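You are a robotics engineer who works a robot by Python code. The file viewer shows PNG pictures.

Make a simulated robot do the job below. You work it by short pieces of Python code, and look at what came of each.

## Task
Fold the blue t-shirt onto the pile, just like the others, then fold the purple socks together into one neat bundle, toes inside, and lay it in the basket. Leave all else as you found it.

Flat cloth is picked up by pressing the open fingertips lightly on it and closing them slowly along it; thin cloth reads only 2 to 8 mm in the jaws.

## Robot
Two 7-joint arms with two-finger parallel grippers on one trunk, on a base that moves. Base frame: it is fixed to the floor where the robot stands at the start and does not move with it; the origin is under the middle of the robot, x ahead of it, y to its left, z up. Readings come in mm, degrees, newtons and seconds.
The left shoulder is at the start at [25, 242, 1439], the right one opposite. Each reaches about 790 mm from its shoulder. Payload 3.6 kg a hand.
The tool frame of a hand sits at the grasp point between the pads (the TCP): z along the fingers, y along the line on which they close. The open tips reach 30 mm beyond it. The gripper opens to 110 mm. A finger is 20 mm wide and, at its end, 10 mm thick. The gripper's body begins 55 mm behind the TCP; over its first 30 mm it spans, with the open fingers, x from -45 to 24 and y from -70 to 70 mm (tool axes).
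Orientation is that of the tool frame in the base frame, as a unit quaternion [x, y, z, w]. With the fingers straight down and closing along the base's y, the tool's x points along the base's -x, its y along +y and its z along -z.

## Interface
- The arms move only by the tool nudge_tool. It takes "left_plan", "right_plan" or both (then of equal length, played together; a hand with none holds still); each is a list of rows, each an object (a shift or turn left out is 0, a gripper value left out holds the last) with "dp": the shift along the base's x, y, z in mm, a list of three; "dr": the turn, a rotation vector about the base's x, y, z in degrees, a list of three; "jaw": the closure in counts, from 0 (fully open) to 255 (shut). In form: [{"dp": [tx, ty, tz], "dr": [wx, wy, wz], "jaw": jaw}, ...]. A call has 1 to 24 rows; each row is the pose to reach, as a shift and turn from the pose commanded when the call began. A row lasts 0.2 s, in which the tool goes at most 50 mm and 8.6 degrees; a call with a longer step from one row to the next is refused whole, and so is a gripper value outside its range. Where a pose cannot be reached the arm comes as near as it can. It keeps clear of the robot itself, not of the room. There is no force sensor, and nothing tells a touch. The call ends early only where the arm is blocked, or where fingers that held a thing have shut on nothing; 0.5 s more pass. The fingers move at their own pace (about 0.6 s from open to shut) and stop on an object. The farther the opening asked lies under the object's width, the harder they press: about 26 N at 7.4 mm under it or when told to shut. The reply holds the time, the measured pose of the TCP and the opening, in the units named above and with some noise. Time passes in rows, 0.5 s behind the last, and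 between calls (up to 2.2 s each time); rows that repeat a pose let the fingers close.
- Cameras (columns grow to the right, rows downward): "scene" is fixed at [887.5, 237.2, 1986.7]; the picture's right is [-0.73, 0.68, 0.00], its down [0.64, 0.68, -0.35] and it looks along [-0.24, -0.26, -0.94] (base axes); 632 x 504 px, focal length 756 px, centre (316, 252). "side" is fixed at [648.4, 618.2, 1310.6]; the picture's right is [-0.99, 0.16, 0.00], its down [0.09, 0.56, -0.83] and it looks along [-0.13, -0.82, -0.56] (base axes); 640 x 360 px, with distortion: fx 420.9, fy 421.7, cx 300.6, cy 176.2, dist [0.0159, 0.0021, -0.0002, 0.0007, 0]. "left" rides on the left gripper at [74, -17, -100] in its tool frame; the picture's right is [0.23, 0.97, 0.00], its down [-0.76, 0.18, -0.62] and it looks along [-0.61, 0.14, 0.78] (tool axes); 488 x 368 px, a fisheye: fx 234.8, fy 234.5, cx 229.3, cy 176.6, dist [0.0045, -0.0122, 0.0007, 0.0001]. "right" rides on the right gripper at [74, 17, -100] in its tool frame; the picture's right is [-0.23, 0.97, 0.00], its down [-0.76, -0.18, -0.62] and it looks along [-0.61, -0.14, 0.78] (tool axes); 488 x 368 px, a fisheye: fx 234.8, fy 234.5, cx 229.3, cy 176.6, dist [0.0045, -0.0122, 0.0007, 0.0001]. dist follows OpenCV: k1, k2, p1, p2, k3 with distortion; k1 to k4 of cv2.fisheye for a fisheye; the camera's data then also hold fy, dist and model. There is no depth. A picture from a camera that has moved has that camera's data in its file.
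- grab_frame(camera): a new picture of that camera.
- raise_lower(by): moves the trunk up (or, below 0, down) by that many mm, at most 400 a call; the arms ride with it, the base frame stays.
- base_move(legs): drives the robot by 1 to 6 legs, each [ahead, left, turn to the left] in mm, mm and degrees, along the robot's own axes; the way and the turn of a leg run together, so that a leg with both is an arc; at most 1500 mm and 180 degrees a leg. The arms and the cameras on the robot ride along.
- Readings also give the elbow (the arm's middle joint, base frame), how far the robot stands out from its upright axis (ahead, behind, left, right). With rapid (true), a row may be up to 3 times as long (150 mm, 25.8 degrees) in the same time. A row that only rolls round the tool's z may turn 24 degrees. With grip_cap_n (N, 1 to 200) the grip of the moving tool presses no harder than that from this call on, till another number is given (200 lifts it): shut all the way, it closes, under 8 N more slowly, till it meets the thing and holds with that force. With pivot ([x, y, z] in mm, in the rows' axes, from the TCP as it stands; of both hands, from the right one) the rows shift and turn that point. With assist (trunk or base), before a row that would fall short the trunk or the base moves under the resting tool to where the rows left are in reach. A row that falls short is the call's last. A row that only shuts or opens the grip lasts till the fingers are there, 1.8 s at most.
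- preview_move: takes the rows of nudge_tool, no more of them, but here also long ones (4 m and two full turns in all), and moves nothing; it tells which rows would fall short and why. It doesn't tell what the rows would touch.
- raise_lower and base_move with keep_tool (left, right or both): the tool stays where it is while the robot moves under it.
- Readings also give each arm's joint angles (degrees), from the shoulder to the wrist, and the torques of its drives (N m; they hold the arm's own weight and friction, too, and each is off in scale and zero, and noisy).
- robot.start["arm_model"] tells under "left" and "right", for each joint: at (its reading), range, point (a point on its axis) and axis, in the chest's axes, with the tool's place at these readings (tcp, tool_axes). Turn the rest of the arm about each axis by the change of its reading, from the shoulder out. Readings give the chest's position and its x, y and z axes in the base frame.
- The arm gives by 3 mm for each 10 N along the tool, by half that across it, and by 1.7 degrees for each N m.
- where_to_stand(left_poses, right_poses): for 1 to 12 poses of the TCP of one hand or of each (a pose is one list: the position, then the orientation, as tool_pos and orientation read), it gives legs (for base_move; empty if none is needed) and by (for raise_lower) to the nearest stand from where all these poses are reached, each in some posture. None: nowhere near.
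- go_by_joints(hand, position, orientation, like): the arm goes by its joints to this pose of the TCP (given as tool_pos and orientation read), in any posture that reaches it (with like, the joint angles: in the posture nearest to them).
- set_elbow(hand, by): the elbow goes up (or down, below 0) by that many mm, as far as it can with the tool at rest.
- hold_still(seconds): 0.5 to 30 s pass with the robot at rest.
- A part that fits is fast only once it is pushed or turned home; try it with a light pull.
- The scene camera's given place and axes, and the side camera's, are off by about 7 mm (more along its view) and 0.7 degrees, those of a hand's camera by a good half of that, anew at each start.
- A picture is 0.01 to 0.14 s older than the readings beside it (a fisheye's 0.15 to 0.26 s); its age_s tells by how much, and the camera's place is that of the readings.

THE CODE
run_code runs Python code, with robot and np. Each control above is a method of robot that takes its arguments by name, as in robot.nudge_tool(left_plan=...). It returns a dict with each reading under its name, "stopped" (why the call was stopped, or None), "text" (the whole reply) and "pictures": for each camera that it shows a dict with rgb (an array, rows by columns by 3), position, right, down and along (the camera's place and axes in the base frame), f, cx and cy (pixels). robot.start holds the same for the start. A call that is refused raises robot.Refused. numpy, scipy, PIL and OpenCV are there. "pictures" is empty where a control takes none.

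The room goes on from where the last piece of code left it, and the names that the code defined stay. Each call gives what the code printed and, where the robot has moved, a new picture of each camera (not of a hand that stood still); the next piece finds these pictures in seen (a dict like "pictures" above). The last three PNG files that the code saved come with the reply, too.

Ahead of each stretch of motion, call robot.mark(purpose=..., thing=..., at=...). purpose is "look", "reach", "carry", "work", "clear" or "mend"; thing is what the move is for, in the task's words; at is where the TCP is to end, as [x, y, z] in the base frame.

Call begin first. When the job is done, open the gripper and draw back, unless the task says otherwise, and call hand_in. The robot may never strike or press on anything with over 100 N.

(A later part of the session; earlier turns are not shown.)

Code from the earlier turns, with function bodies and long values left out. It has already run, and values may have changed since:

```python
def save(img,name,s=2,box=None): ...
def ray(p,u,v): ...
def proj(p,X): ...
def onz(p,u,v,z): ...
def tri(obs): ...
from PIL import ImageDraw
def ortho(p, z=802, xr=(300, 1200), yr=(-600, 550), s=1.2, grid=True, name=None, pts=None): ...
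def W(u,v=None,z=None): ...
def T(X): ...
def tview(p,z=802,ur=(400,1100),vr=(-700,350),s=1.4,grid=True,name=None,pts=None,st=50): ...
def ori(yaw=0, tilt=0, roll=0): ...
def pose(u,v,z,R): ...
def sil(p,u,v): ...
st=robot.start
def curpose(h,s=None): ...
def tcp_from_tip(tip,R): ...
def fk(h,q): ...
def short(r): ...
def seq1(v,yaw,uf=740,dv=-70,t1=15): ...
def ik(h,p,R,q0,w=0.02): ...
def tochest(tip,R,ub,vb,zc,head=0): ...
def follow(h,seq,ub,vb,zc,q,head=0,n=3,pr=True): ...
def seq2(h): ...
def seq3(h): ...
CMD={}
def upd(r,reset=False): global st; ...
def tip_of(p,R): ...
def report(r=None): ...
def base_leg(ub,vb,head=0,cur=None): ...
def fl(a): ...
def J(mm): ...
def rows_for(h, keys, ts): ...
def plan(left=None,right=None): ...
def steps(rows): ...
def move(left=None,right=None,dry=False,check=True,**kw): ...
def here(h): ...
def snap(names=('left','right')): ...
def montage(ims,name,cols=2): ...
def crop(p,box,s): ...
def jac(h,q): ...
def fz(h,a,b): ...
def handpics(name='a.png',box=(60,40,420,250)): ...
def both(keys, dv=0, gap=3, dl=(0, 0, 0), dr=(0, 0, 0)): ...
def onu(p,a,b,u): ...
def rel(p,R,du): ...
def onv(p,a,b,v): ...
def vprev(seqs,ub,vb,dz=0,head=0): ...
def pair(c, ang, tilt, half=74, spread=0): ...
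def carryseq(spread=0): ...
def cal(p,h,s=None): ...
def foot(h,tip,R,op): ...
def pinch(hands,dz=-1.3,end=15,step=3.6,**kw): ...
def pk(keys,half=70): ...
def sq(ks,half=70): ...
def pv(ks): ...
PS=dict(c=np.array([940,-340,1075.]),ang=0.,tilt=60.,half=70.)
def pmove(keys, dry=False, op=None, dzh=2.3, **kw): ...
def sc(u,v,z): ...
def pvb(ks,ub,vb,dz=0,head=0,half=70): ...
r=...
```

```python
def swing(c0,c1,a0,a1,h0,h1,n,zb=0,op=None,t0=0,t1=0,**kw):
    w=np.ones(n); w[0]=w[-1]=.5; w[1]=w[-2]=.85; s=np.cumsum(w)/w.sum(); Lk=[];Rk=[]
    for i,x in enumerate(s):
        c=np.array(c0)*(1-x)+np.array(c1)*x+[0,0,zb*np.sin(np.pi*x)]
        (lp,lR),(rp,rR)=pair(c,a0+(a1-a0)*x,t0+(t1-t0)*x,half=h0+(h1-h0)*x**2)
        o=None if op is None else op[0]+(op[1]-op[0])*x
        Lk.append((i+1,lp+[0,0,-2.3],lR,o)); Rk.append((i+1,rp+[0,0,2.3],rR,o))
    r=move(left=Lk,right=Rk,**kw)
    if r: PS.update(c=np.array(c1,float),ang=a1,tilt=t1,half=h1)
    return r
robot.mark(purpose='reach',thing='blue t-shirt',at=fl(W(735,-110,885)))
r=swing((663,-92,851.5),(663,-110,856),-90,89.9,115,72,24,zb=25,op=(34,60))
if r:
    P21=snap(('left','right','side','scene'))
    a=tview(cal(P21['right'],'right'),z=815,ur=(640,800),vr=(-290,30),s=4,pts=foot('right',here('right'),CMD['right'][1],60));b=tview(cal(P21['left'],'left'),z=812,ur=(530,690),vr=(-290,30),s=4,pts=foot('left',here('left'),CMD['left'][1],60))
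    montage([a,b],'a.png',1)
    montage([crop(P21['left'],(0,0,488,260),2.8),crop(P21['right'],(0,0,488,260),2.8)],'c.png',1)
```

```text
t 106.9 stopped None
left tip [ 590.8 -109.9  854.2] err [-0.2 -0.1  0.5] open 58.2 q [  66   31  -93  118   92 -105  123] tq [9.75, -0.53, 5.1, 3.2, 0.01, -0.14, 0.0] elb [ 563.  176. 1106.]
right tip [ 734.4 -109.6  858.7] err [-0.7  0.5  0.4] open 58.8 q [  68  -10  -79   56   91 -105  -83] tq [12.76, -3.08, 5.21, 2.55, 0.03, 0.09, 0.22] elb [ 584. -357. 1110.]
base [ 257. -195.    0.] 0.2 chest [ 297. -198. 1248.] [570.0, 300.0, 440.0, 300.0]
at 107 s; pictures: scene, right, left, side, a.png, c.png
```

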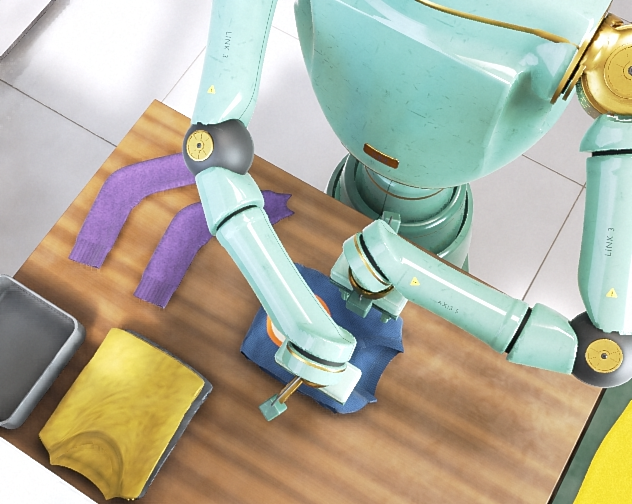

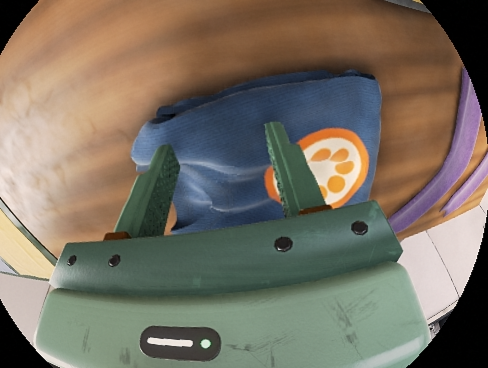

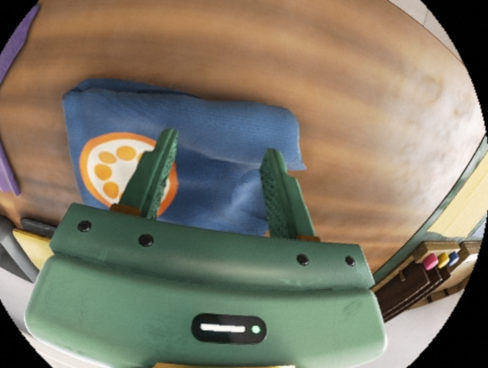

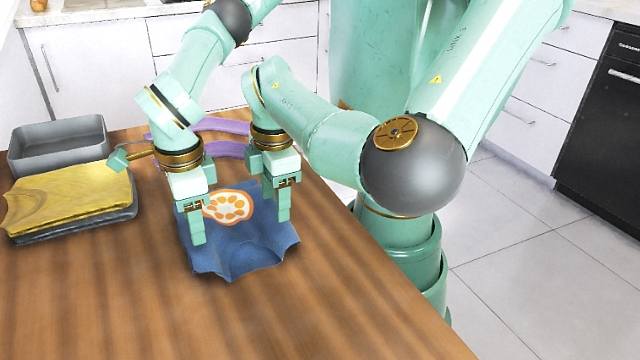

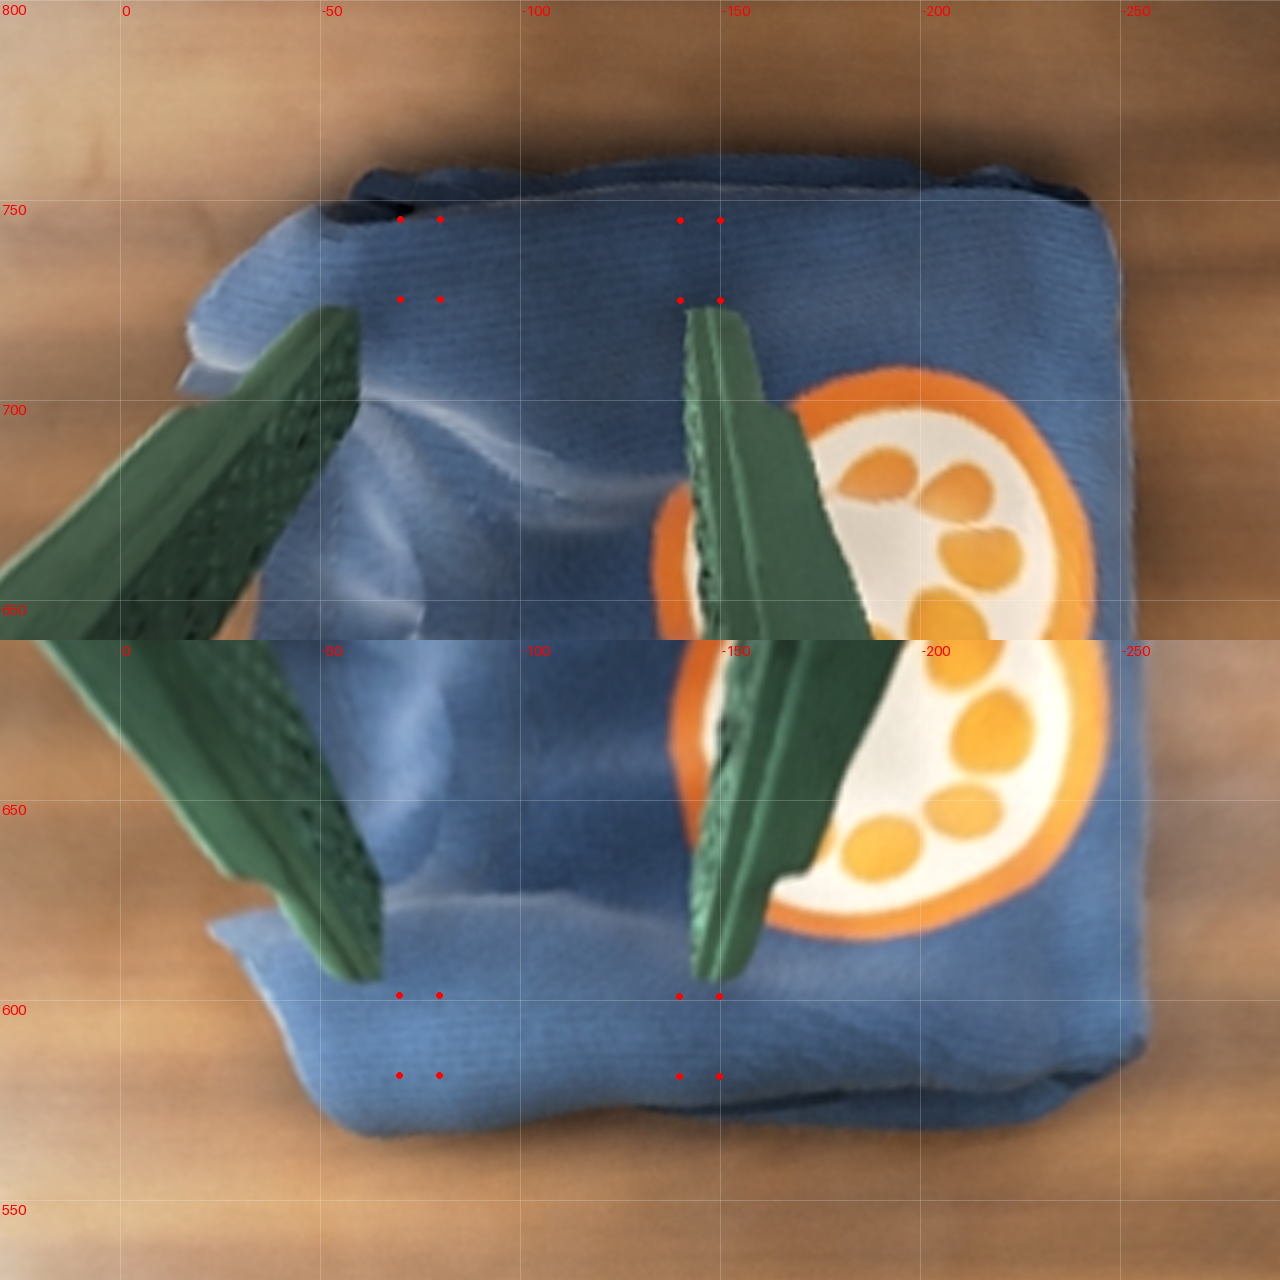

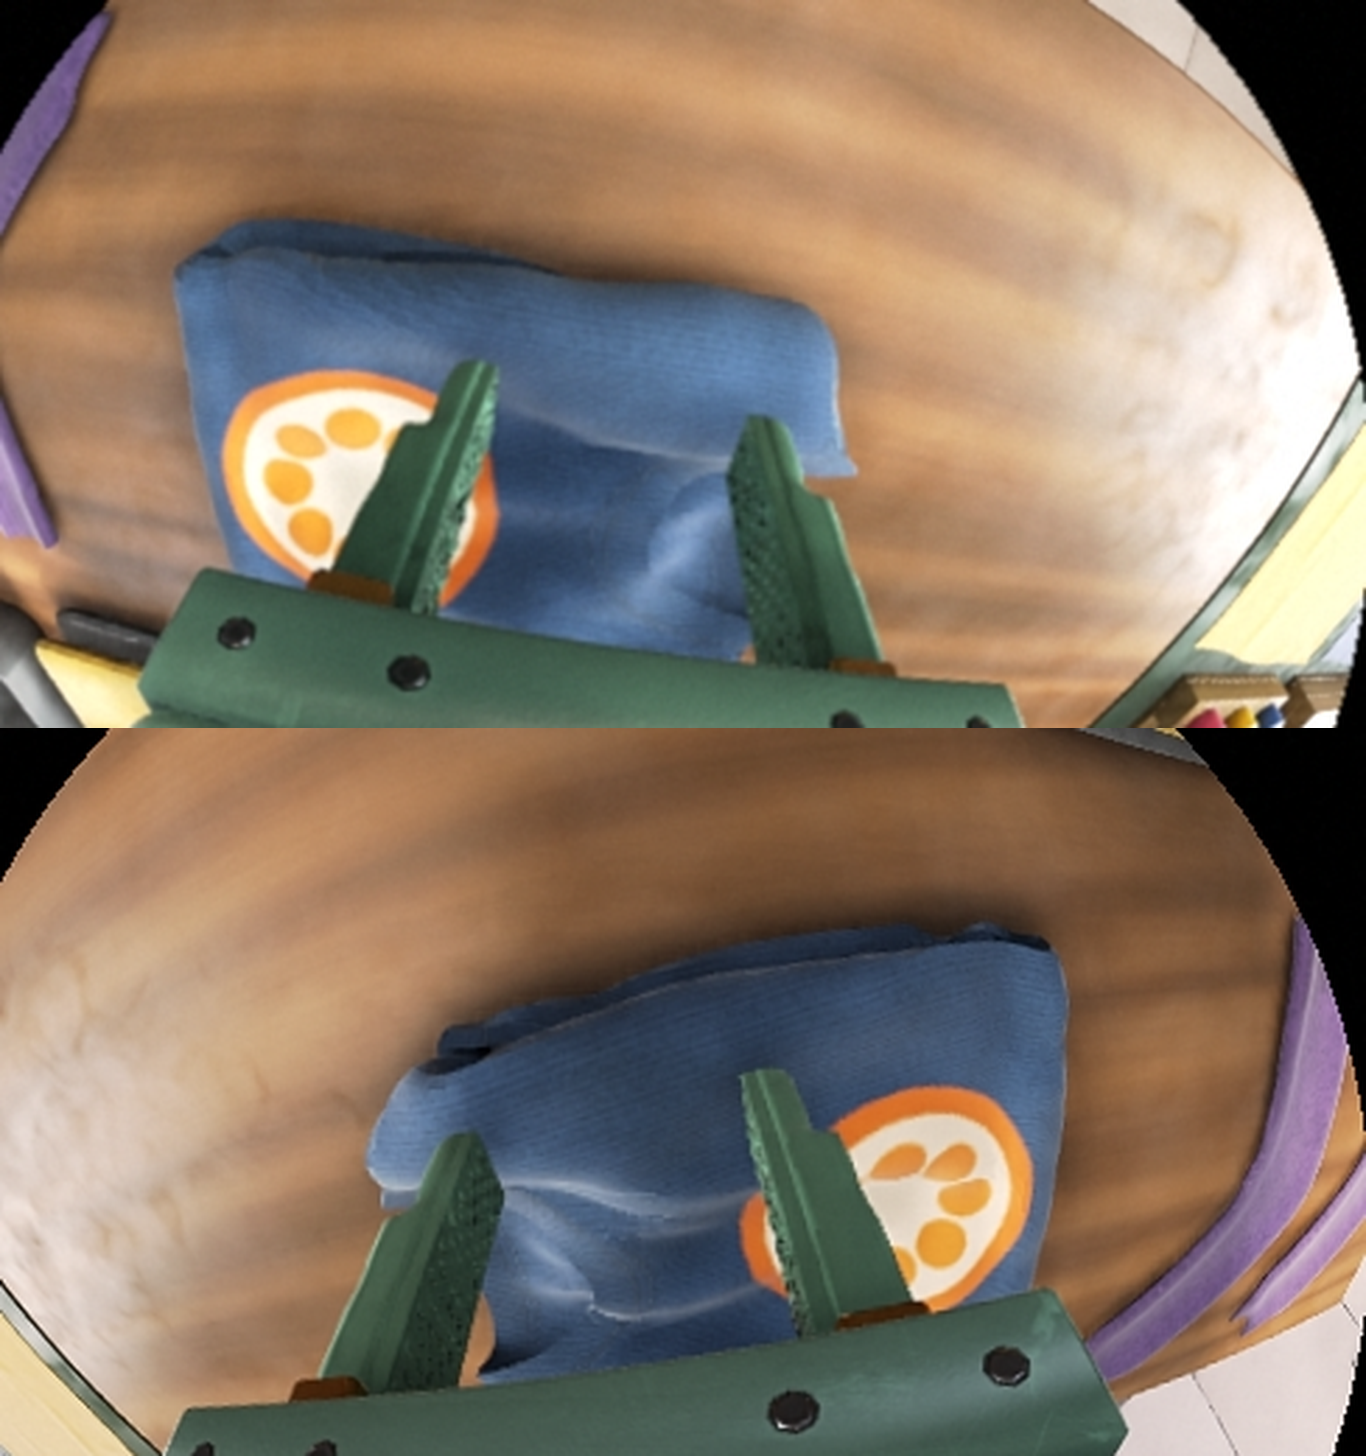

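```python
free=st
Rl,Rr_=CMD['left'][1],CMD['right'][1]
move(left=[(4,(593,-104,822),Rl),(8,(593,-104,807),Rl)],right=[(4,(735,-104,826),Rr_),(8,(735,-104,811),Rr_)])
print('push N',fz('left',free,st),fz('right',free,st))
P22=handpics()
```

```text
t 109.1 stopped None
left tip [ 592.2 -104.4  808.2] err [-0.8 -0.4  1.2] open 57.7 q [  60   31  -94  113   84 -100  116] tq [8.5, 0.04, 3.96, 3.02, -0.09, -0.12, -0.09] elb [ 547.  177. 1082.]
right tip [ 734.2 -103.1  813.1] err [-0.9  0.8  2.1] open 58.5 q [ 64 -15 -80  44  85 -96 -91] tq [10.79, -3.66, 4.26, 2.63, 0.29, 0.27, 0.15] elb [ 569. -333. 1097.]
base [ 257. -195.    0.] 0.2 chest [ 296. -199. 1248.] [570.0, 300.0, 440.0, 310.0]
push N 3.9 3.5
at 109 s; pictures: scene, right, left, side, a.png
```

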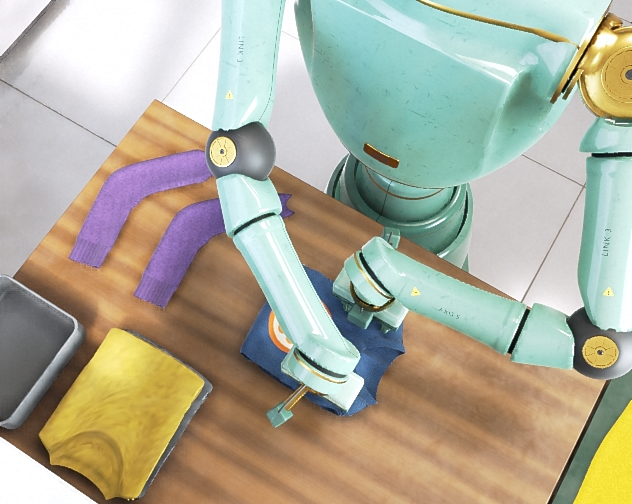

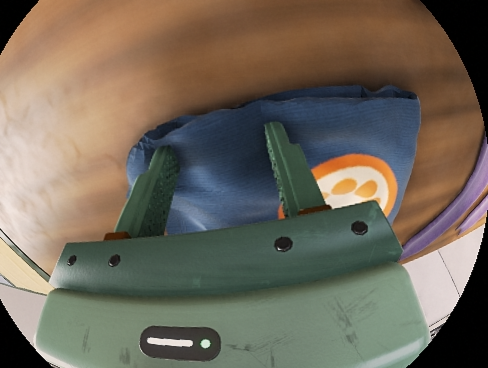

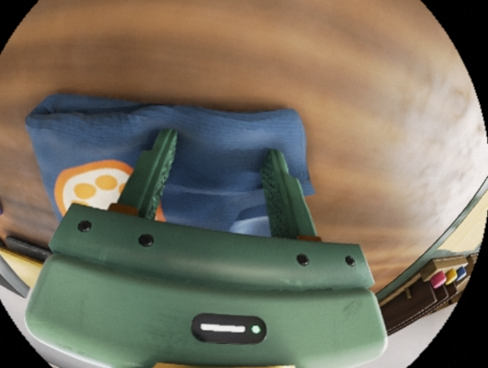

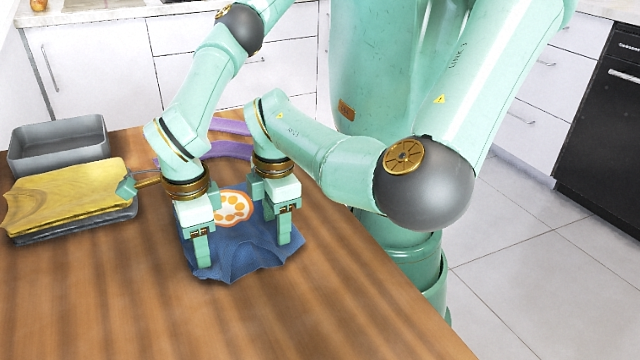

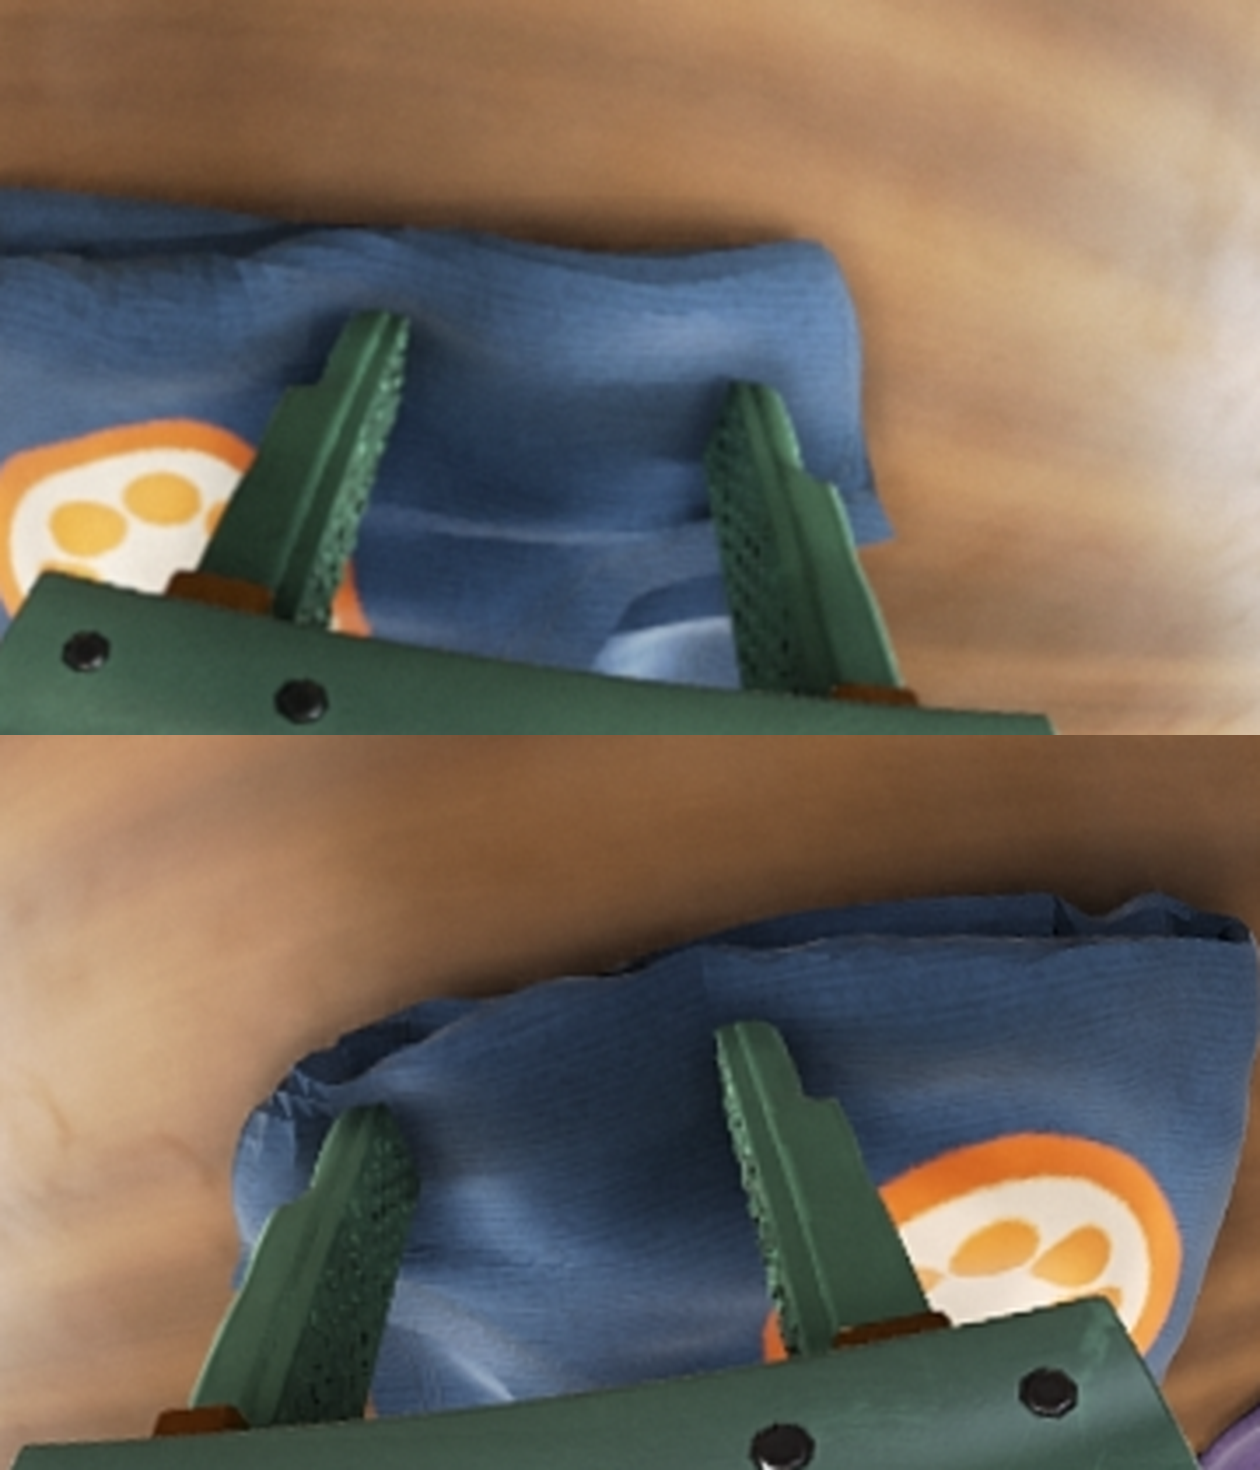

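```python
robot.mark(purpose='work',thing='blue t-shirt',at=fl(CMD['right'][0]))
pinch(['left','right'],dz={'left':-1.8,'right':-1.2},end=18,step=4.5)
P23=handpics()
save(snap(('side',))['side']['rgb'],'b.png',8,(150,150,340,310))
```

```text
t 114.4 stopped None
left tip [ 591.9 -104.7  808.2] err [-1.2 -0.7  3. ] open 11.2 q [  60   31  -94  113   84 -100  116] tq [7.27, 0.94, 2.67, 2.56, 0.09, -0.15, -0.05] elb [ 546.  177. 1081.]
right tip [ 733.8 -102.3  813.1] err [-1.3  1.7  3.3] open 7.8 q [ 64 -15 -80  44  85 -96 -92] tq [8.75, -2.46, 3.27, 1.54, 0.07, 0.01, 0.1] elb [ 569. -332. 1097.]
base [ 257. -195.    0.] 0.2 chest [ 296. -199. 1248.] [570.0, 300.0, 440.0, 310.0]
at 114 s; pictures: scene, right, left, side, a.png, b.png
```

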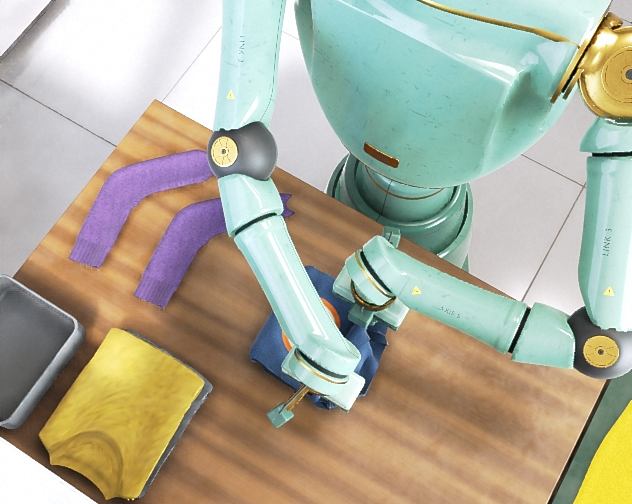

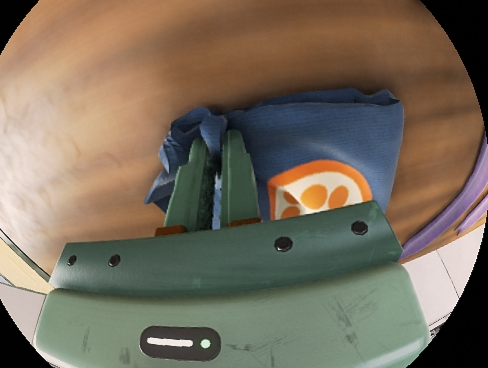

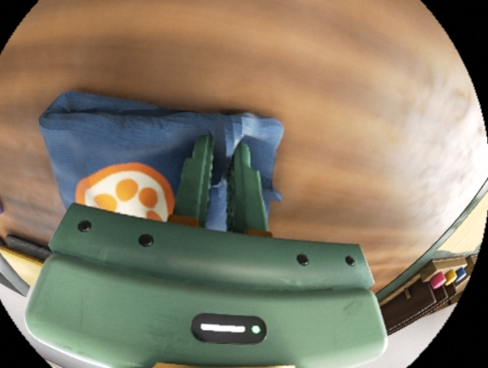

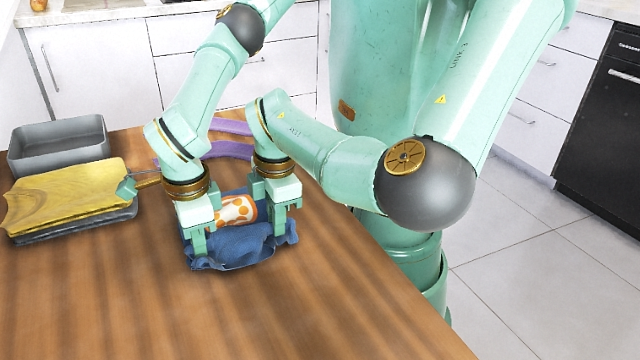

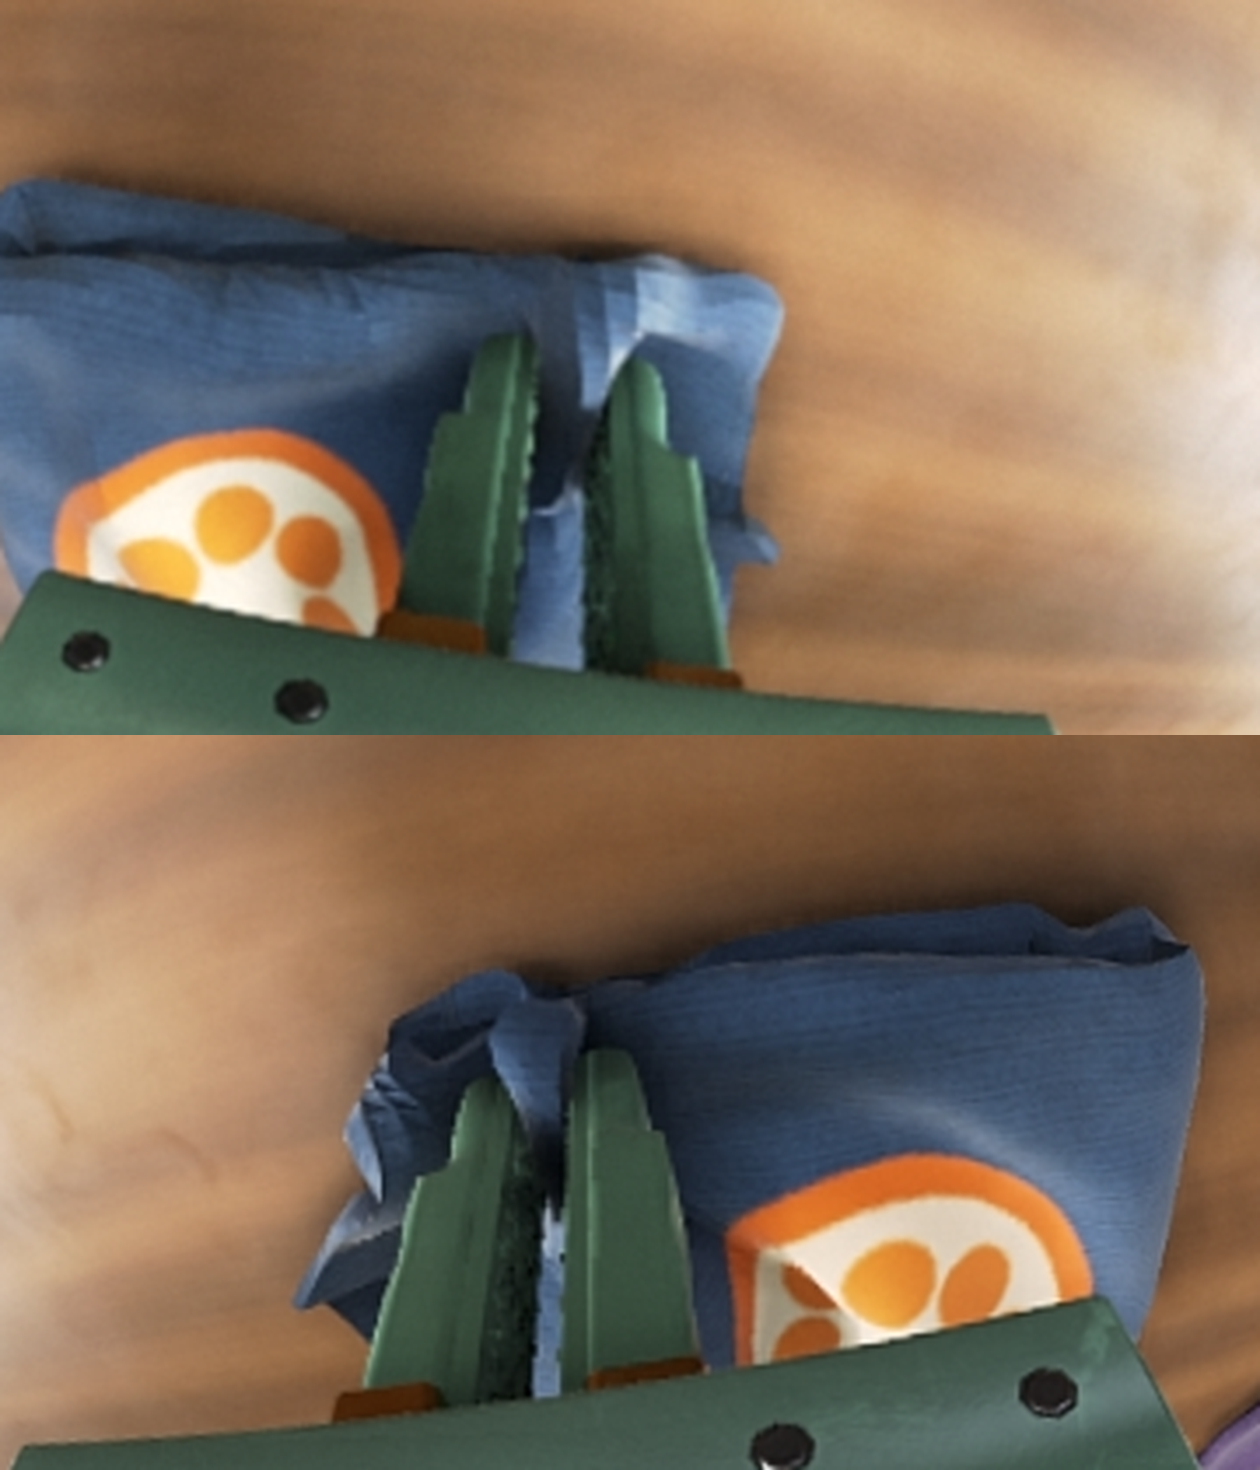

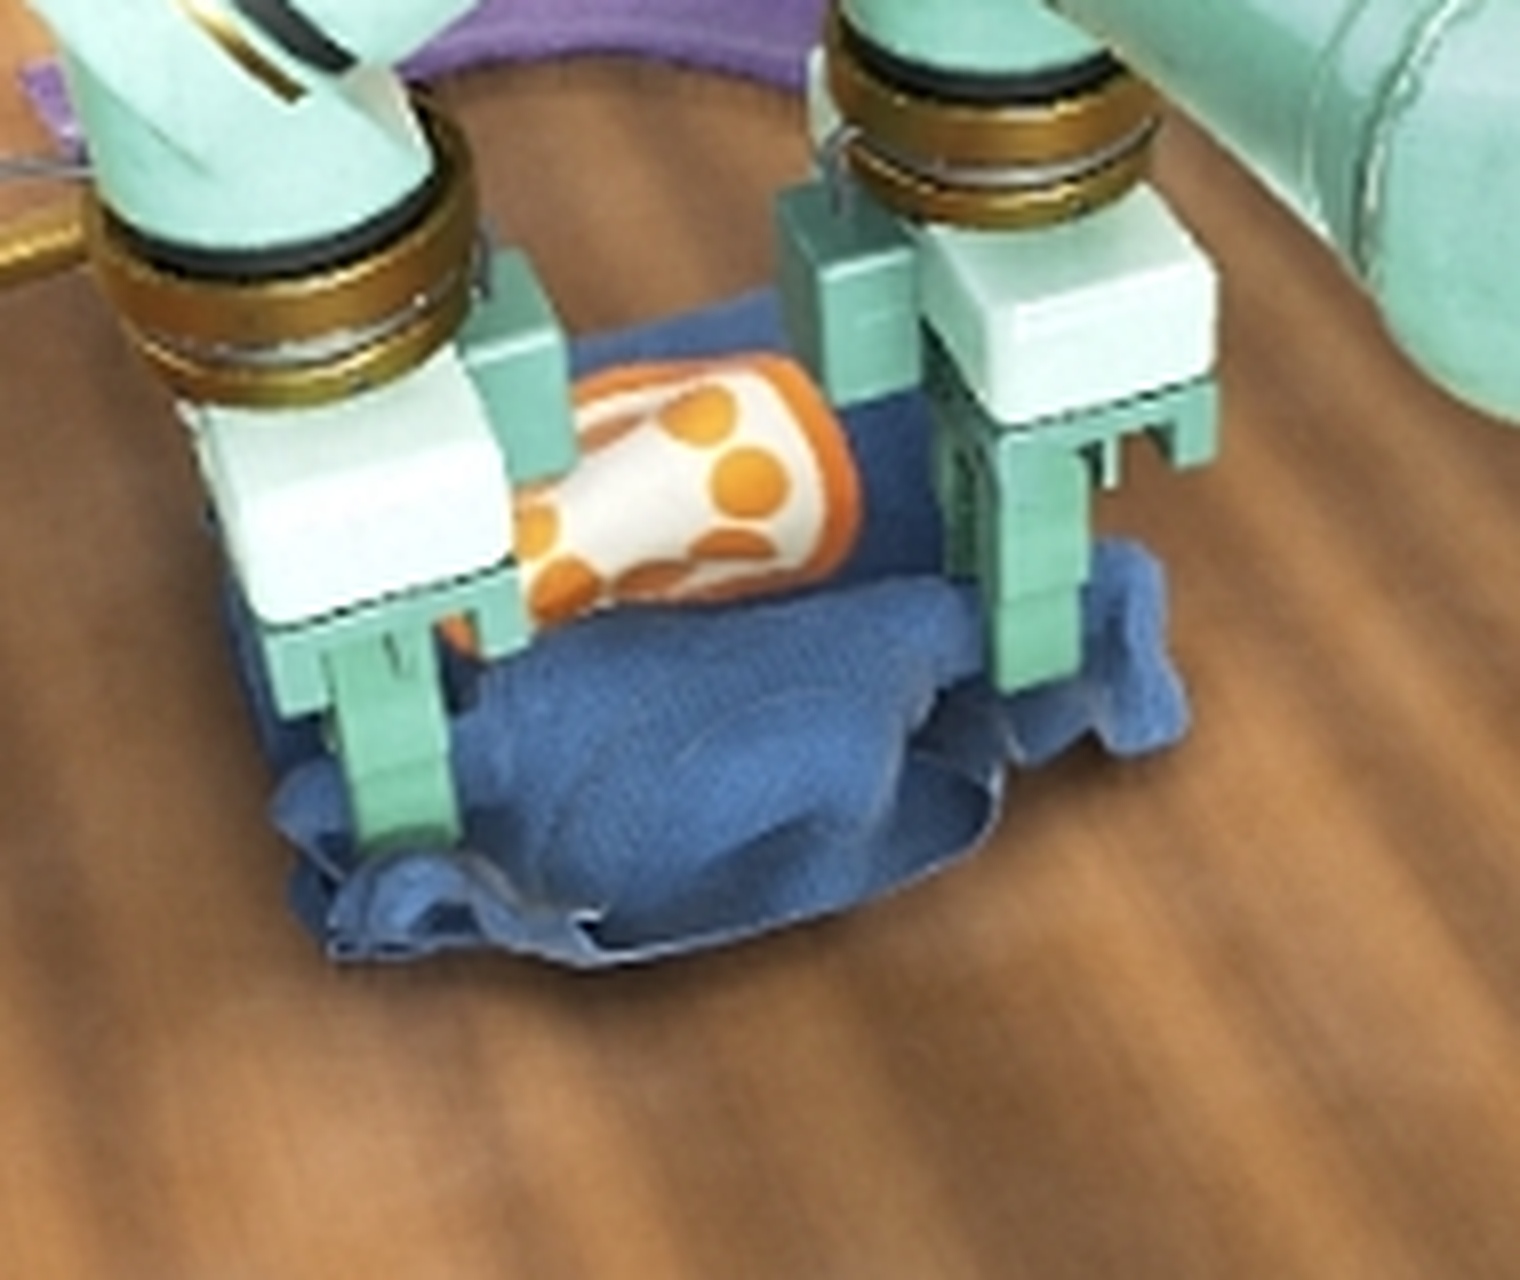

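```python
robot.mark(purpose='carry',thing='blue t-shirt',at=fl(W(735,-110,880)))
move(left=[(6,(593,-110,846),Rl)],right=[(6,(735,-110,851),Rr_)])
P24=handpics()
save(snap(('side',))['side']['rgb'],'b.png',8,(150,150,340,310))
```

```text
t 116.1 stopped None
left tip [ 592.5 -109.3  846.3] err [-0.5  0.7  0.3] open 10.9 q [  65   31  -93  117   91 -104  122] tq [9.67, -0.32, 4.97, 3.4, 0.05, -0.16, 0.06] elb [ 561.  176. 1102.]
right tip [ 734.5 -110.   851.1] err [-0.5  0.1  0.1] open 7.6 q [  66  -11  -78   54   90 -105  -84] tq [12.78, -3.94, 5.34, 2.39, 0.11, 0.02, 0.14] elb [ 581. -353. 1105.]
base [ 257. -195.    0.] 0.2 chest [ 296. -199. 1248.] [570.0, 300.0, 440.0, 300.0]
at 117 s; pictures: scene, right, left, side, a.png, b.png
```

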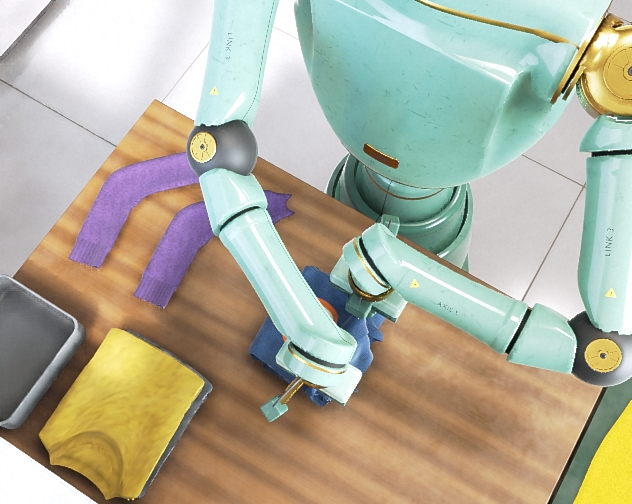

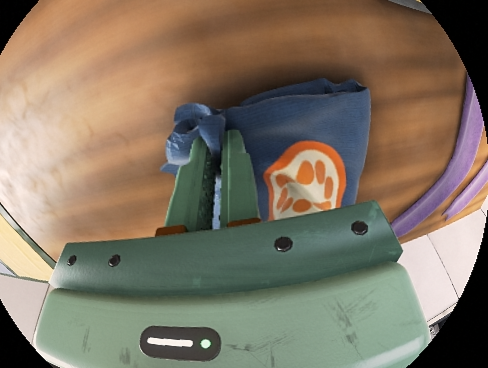

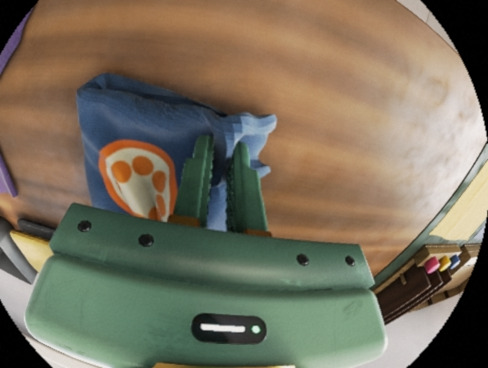

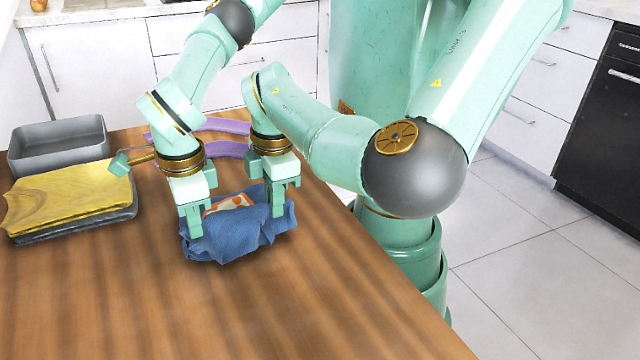

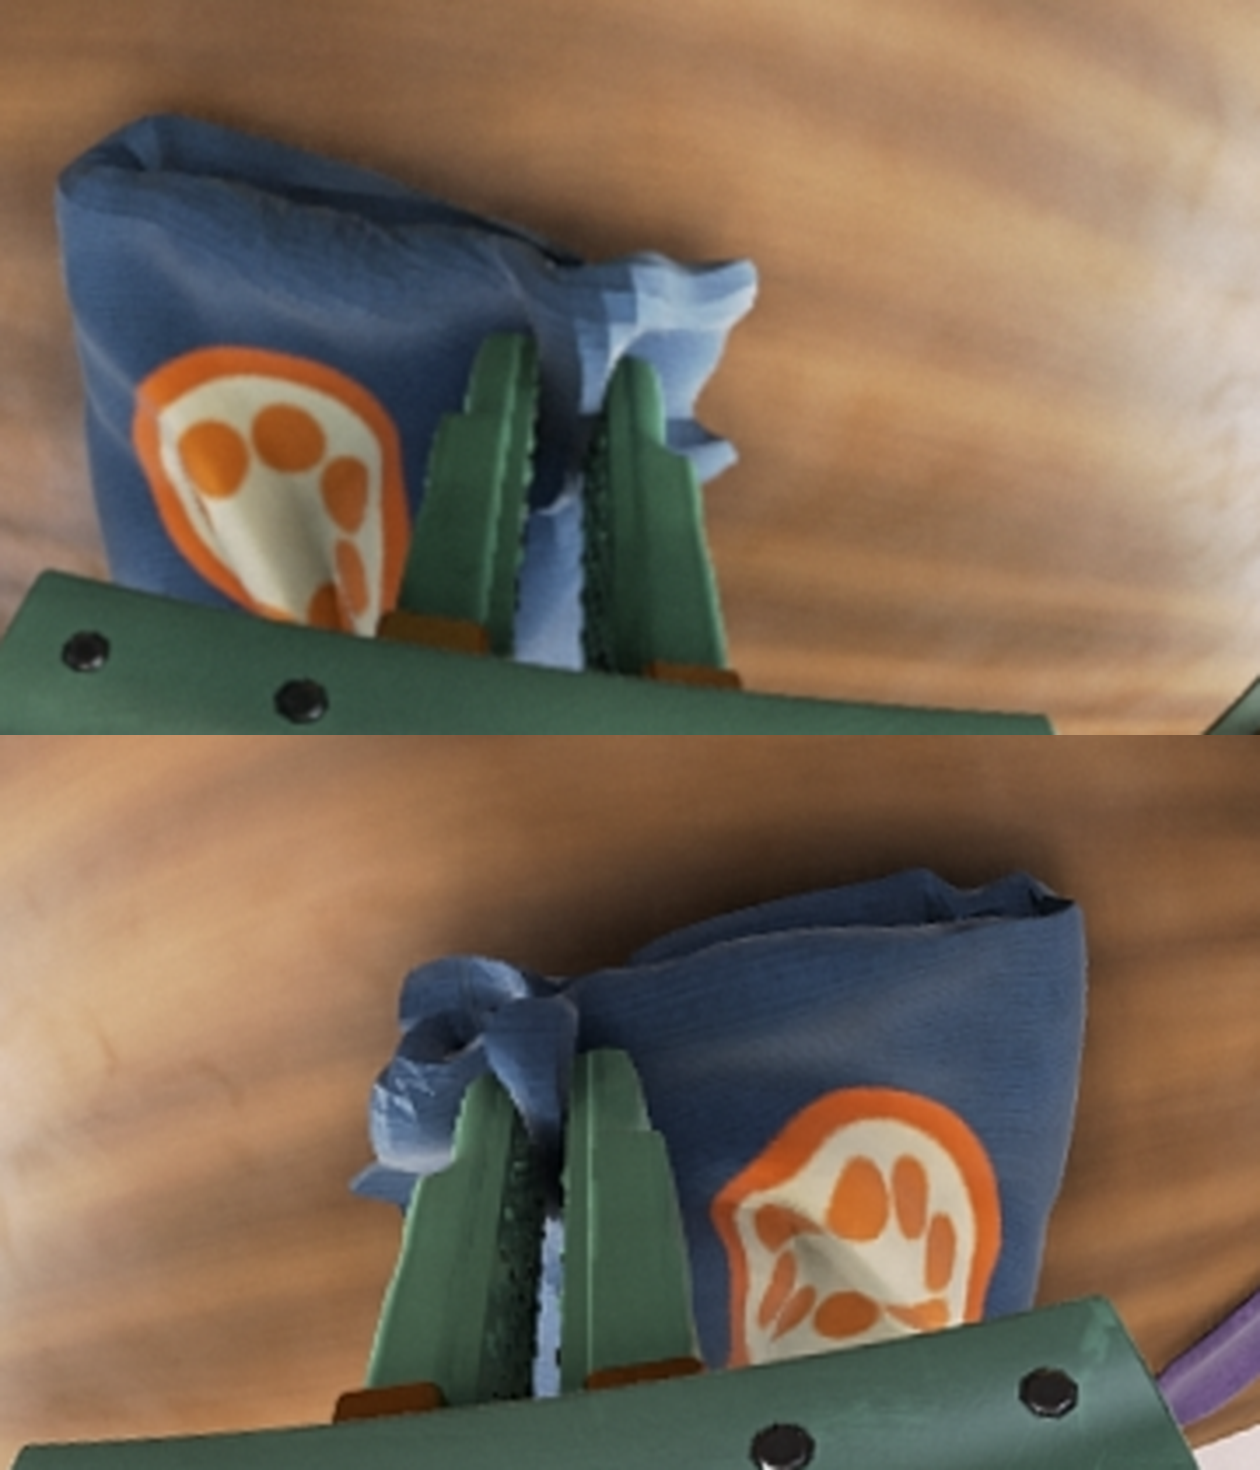

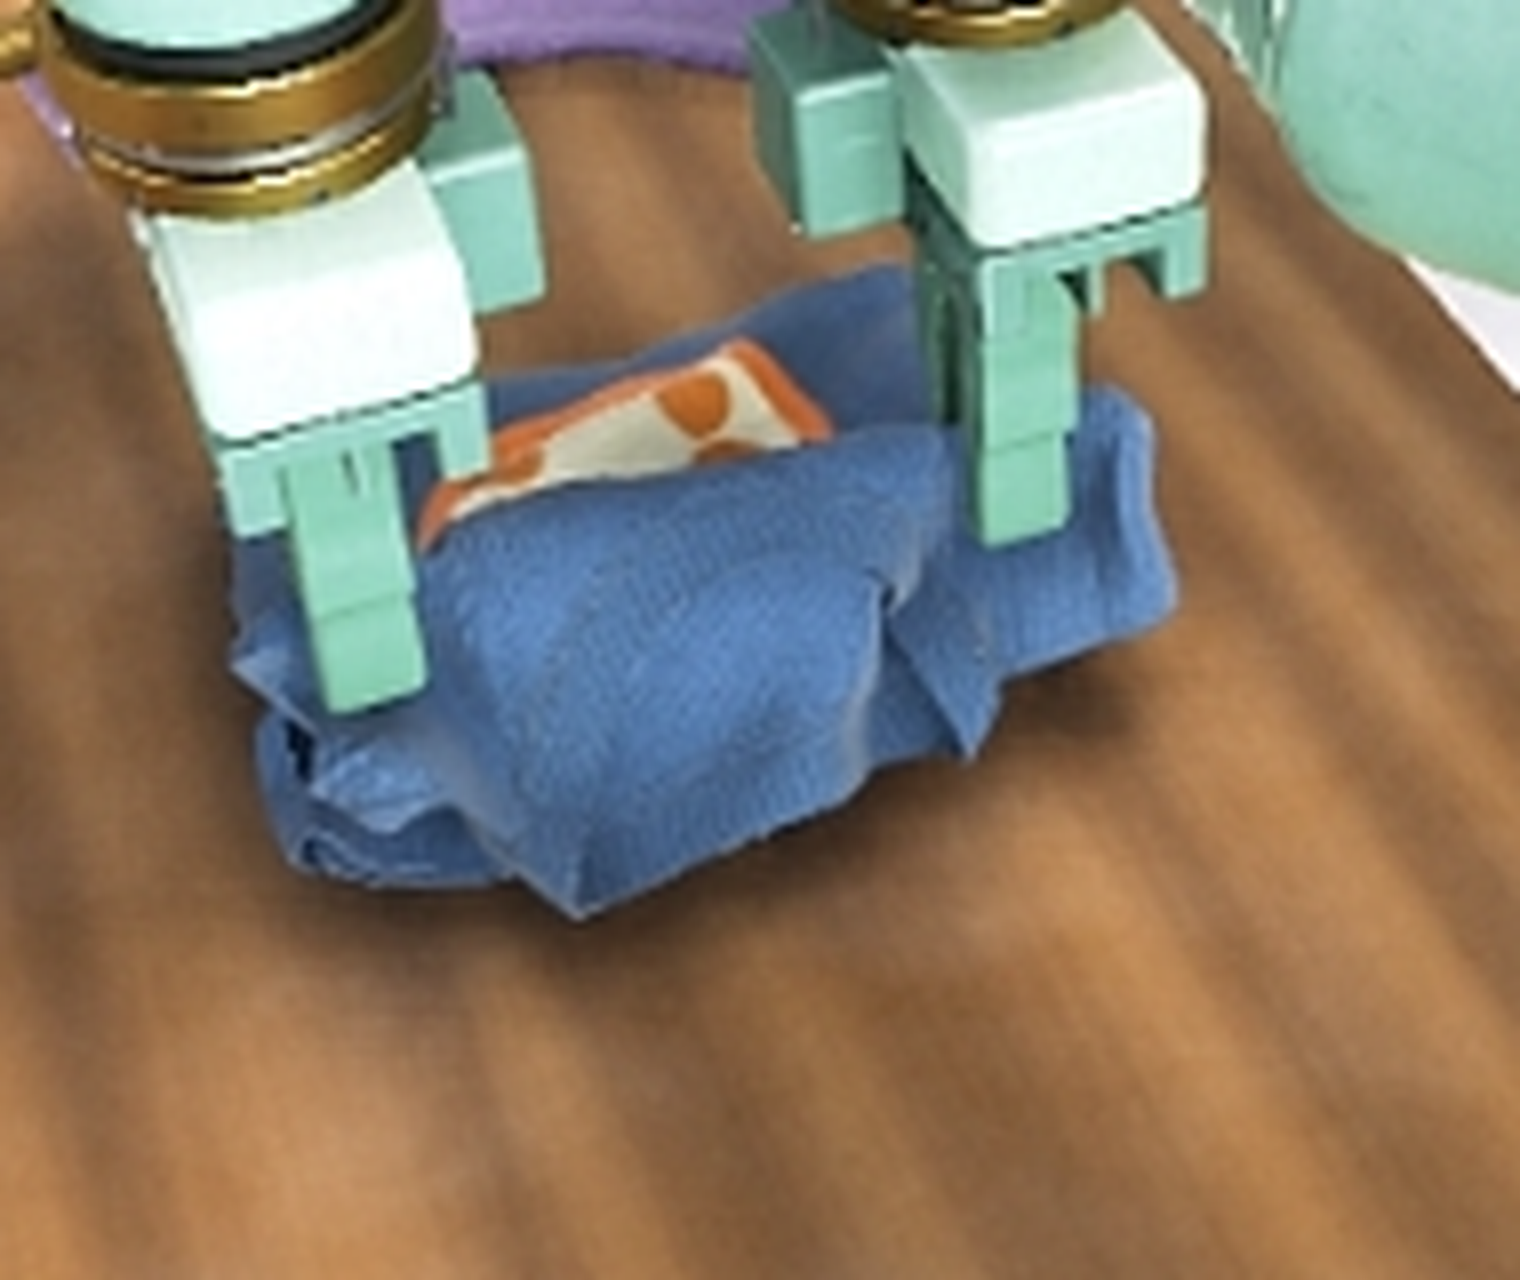

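```python
def overlay(p,lines,box,s):
    im=crop(p,box,s); d=ImageDraw.Draw(im)
    for pts,c in lines:
        uv=(proj(p,[W(q) for q in pts])+.5-np.array(box[:2]))*s
        for q in uv: d.ellipse([q[0]-3,q[1]-3,q[0]+3,q[1]+3],fill=c)
    return im
sd=snap(('side',))['side']
far=[(761,v,809) for v in range(-230,-70,10)]; near=[(572,v,805) for v in range(-230,-70,10)]
montage([overlay(cal(P24['right'],'right'),[(far,'red')],(120,40,400,200),5),overlay(cal(P24['left'],'left'),[(near,'red')],(60,40,340,200),5)],'a.png',1)
overlay(sd,[([(758,v,802) for v in range(-230,-80,10)]+[(u,-90,802) for u in range(580,760,10)],'red'),([(733,-119,848)],'yellow')],(160,180,320,290),9).save('b.png')
print(onv(sd,150+300/8,150+865/8,-95),onv(sd,150+300/8,150+865/8,-85),onv(sd,150+300/8,150+865/8,-110))
```

```text
[752. -95. 818.] [753. -85. 828.] [ 751. -110.  804.]
at 117 s; pictures: a.png, b.png
```

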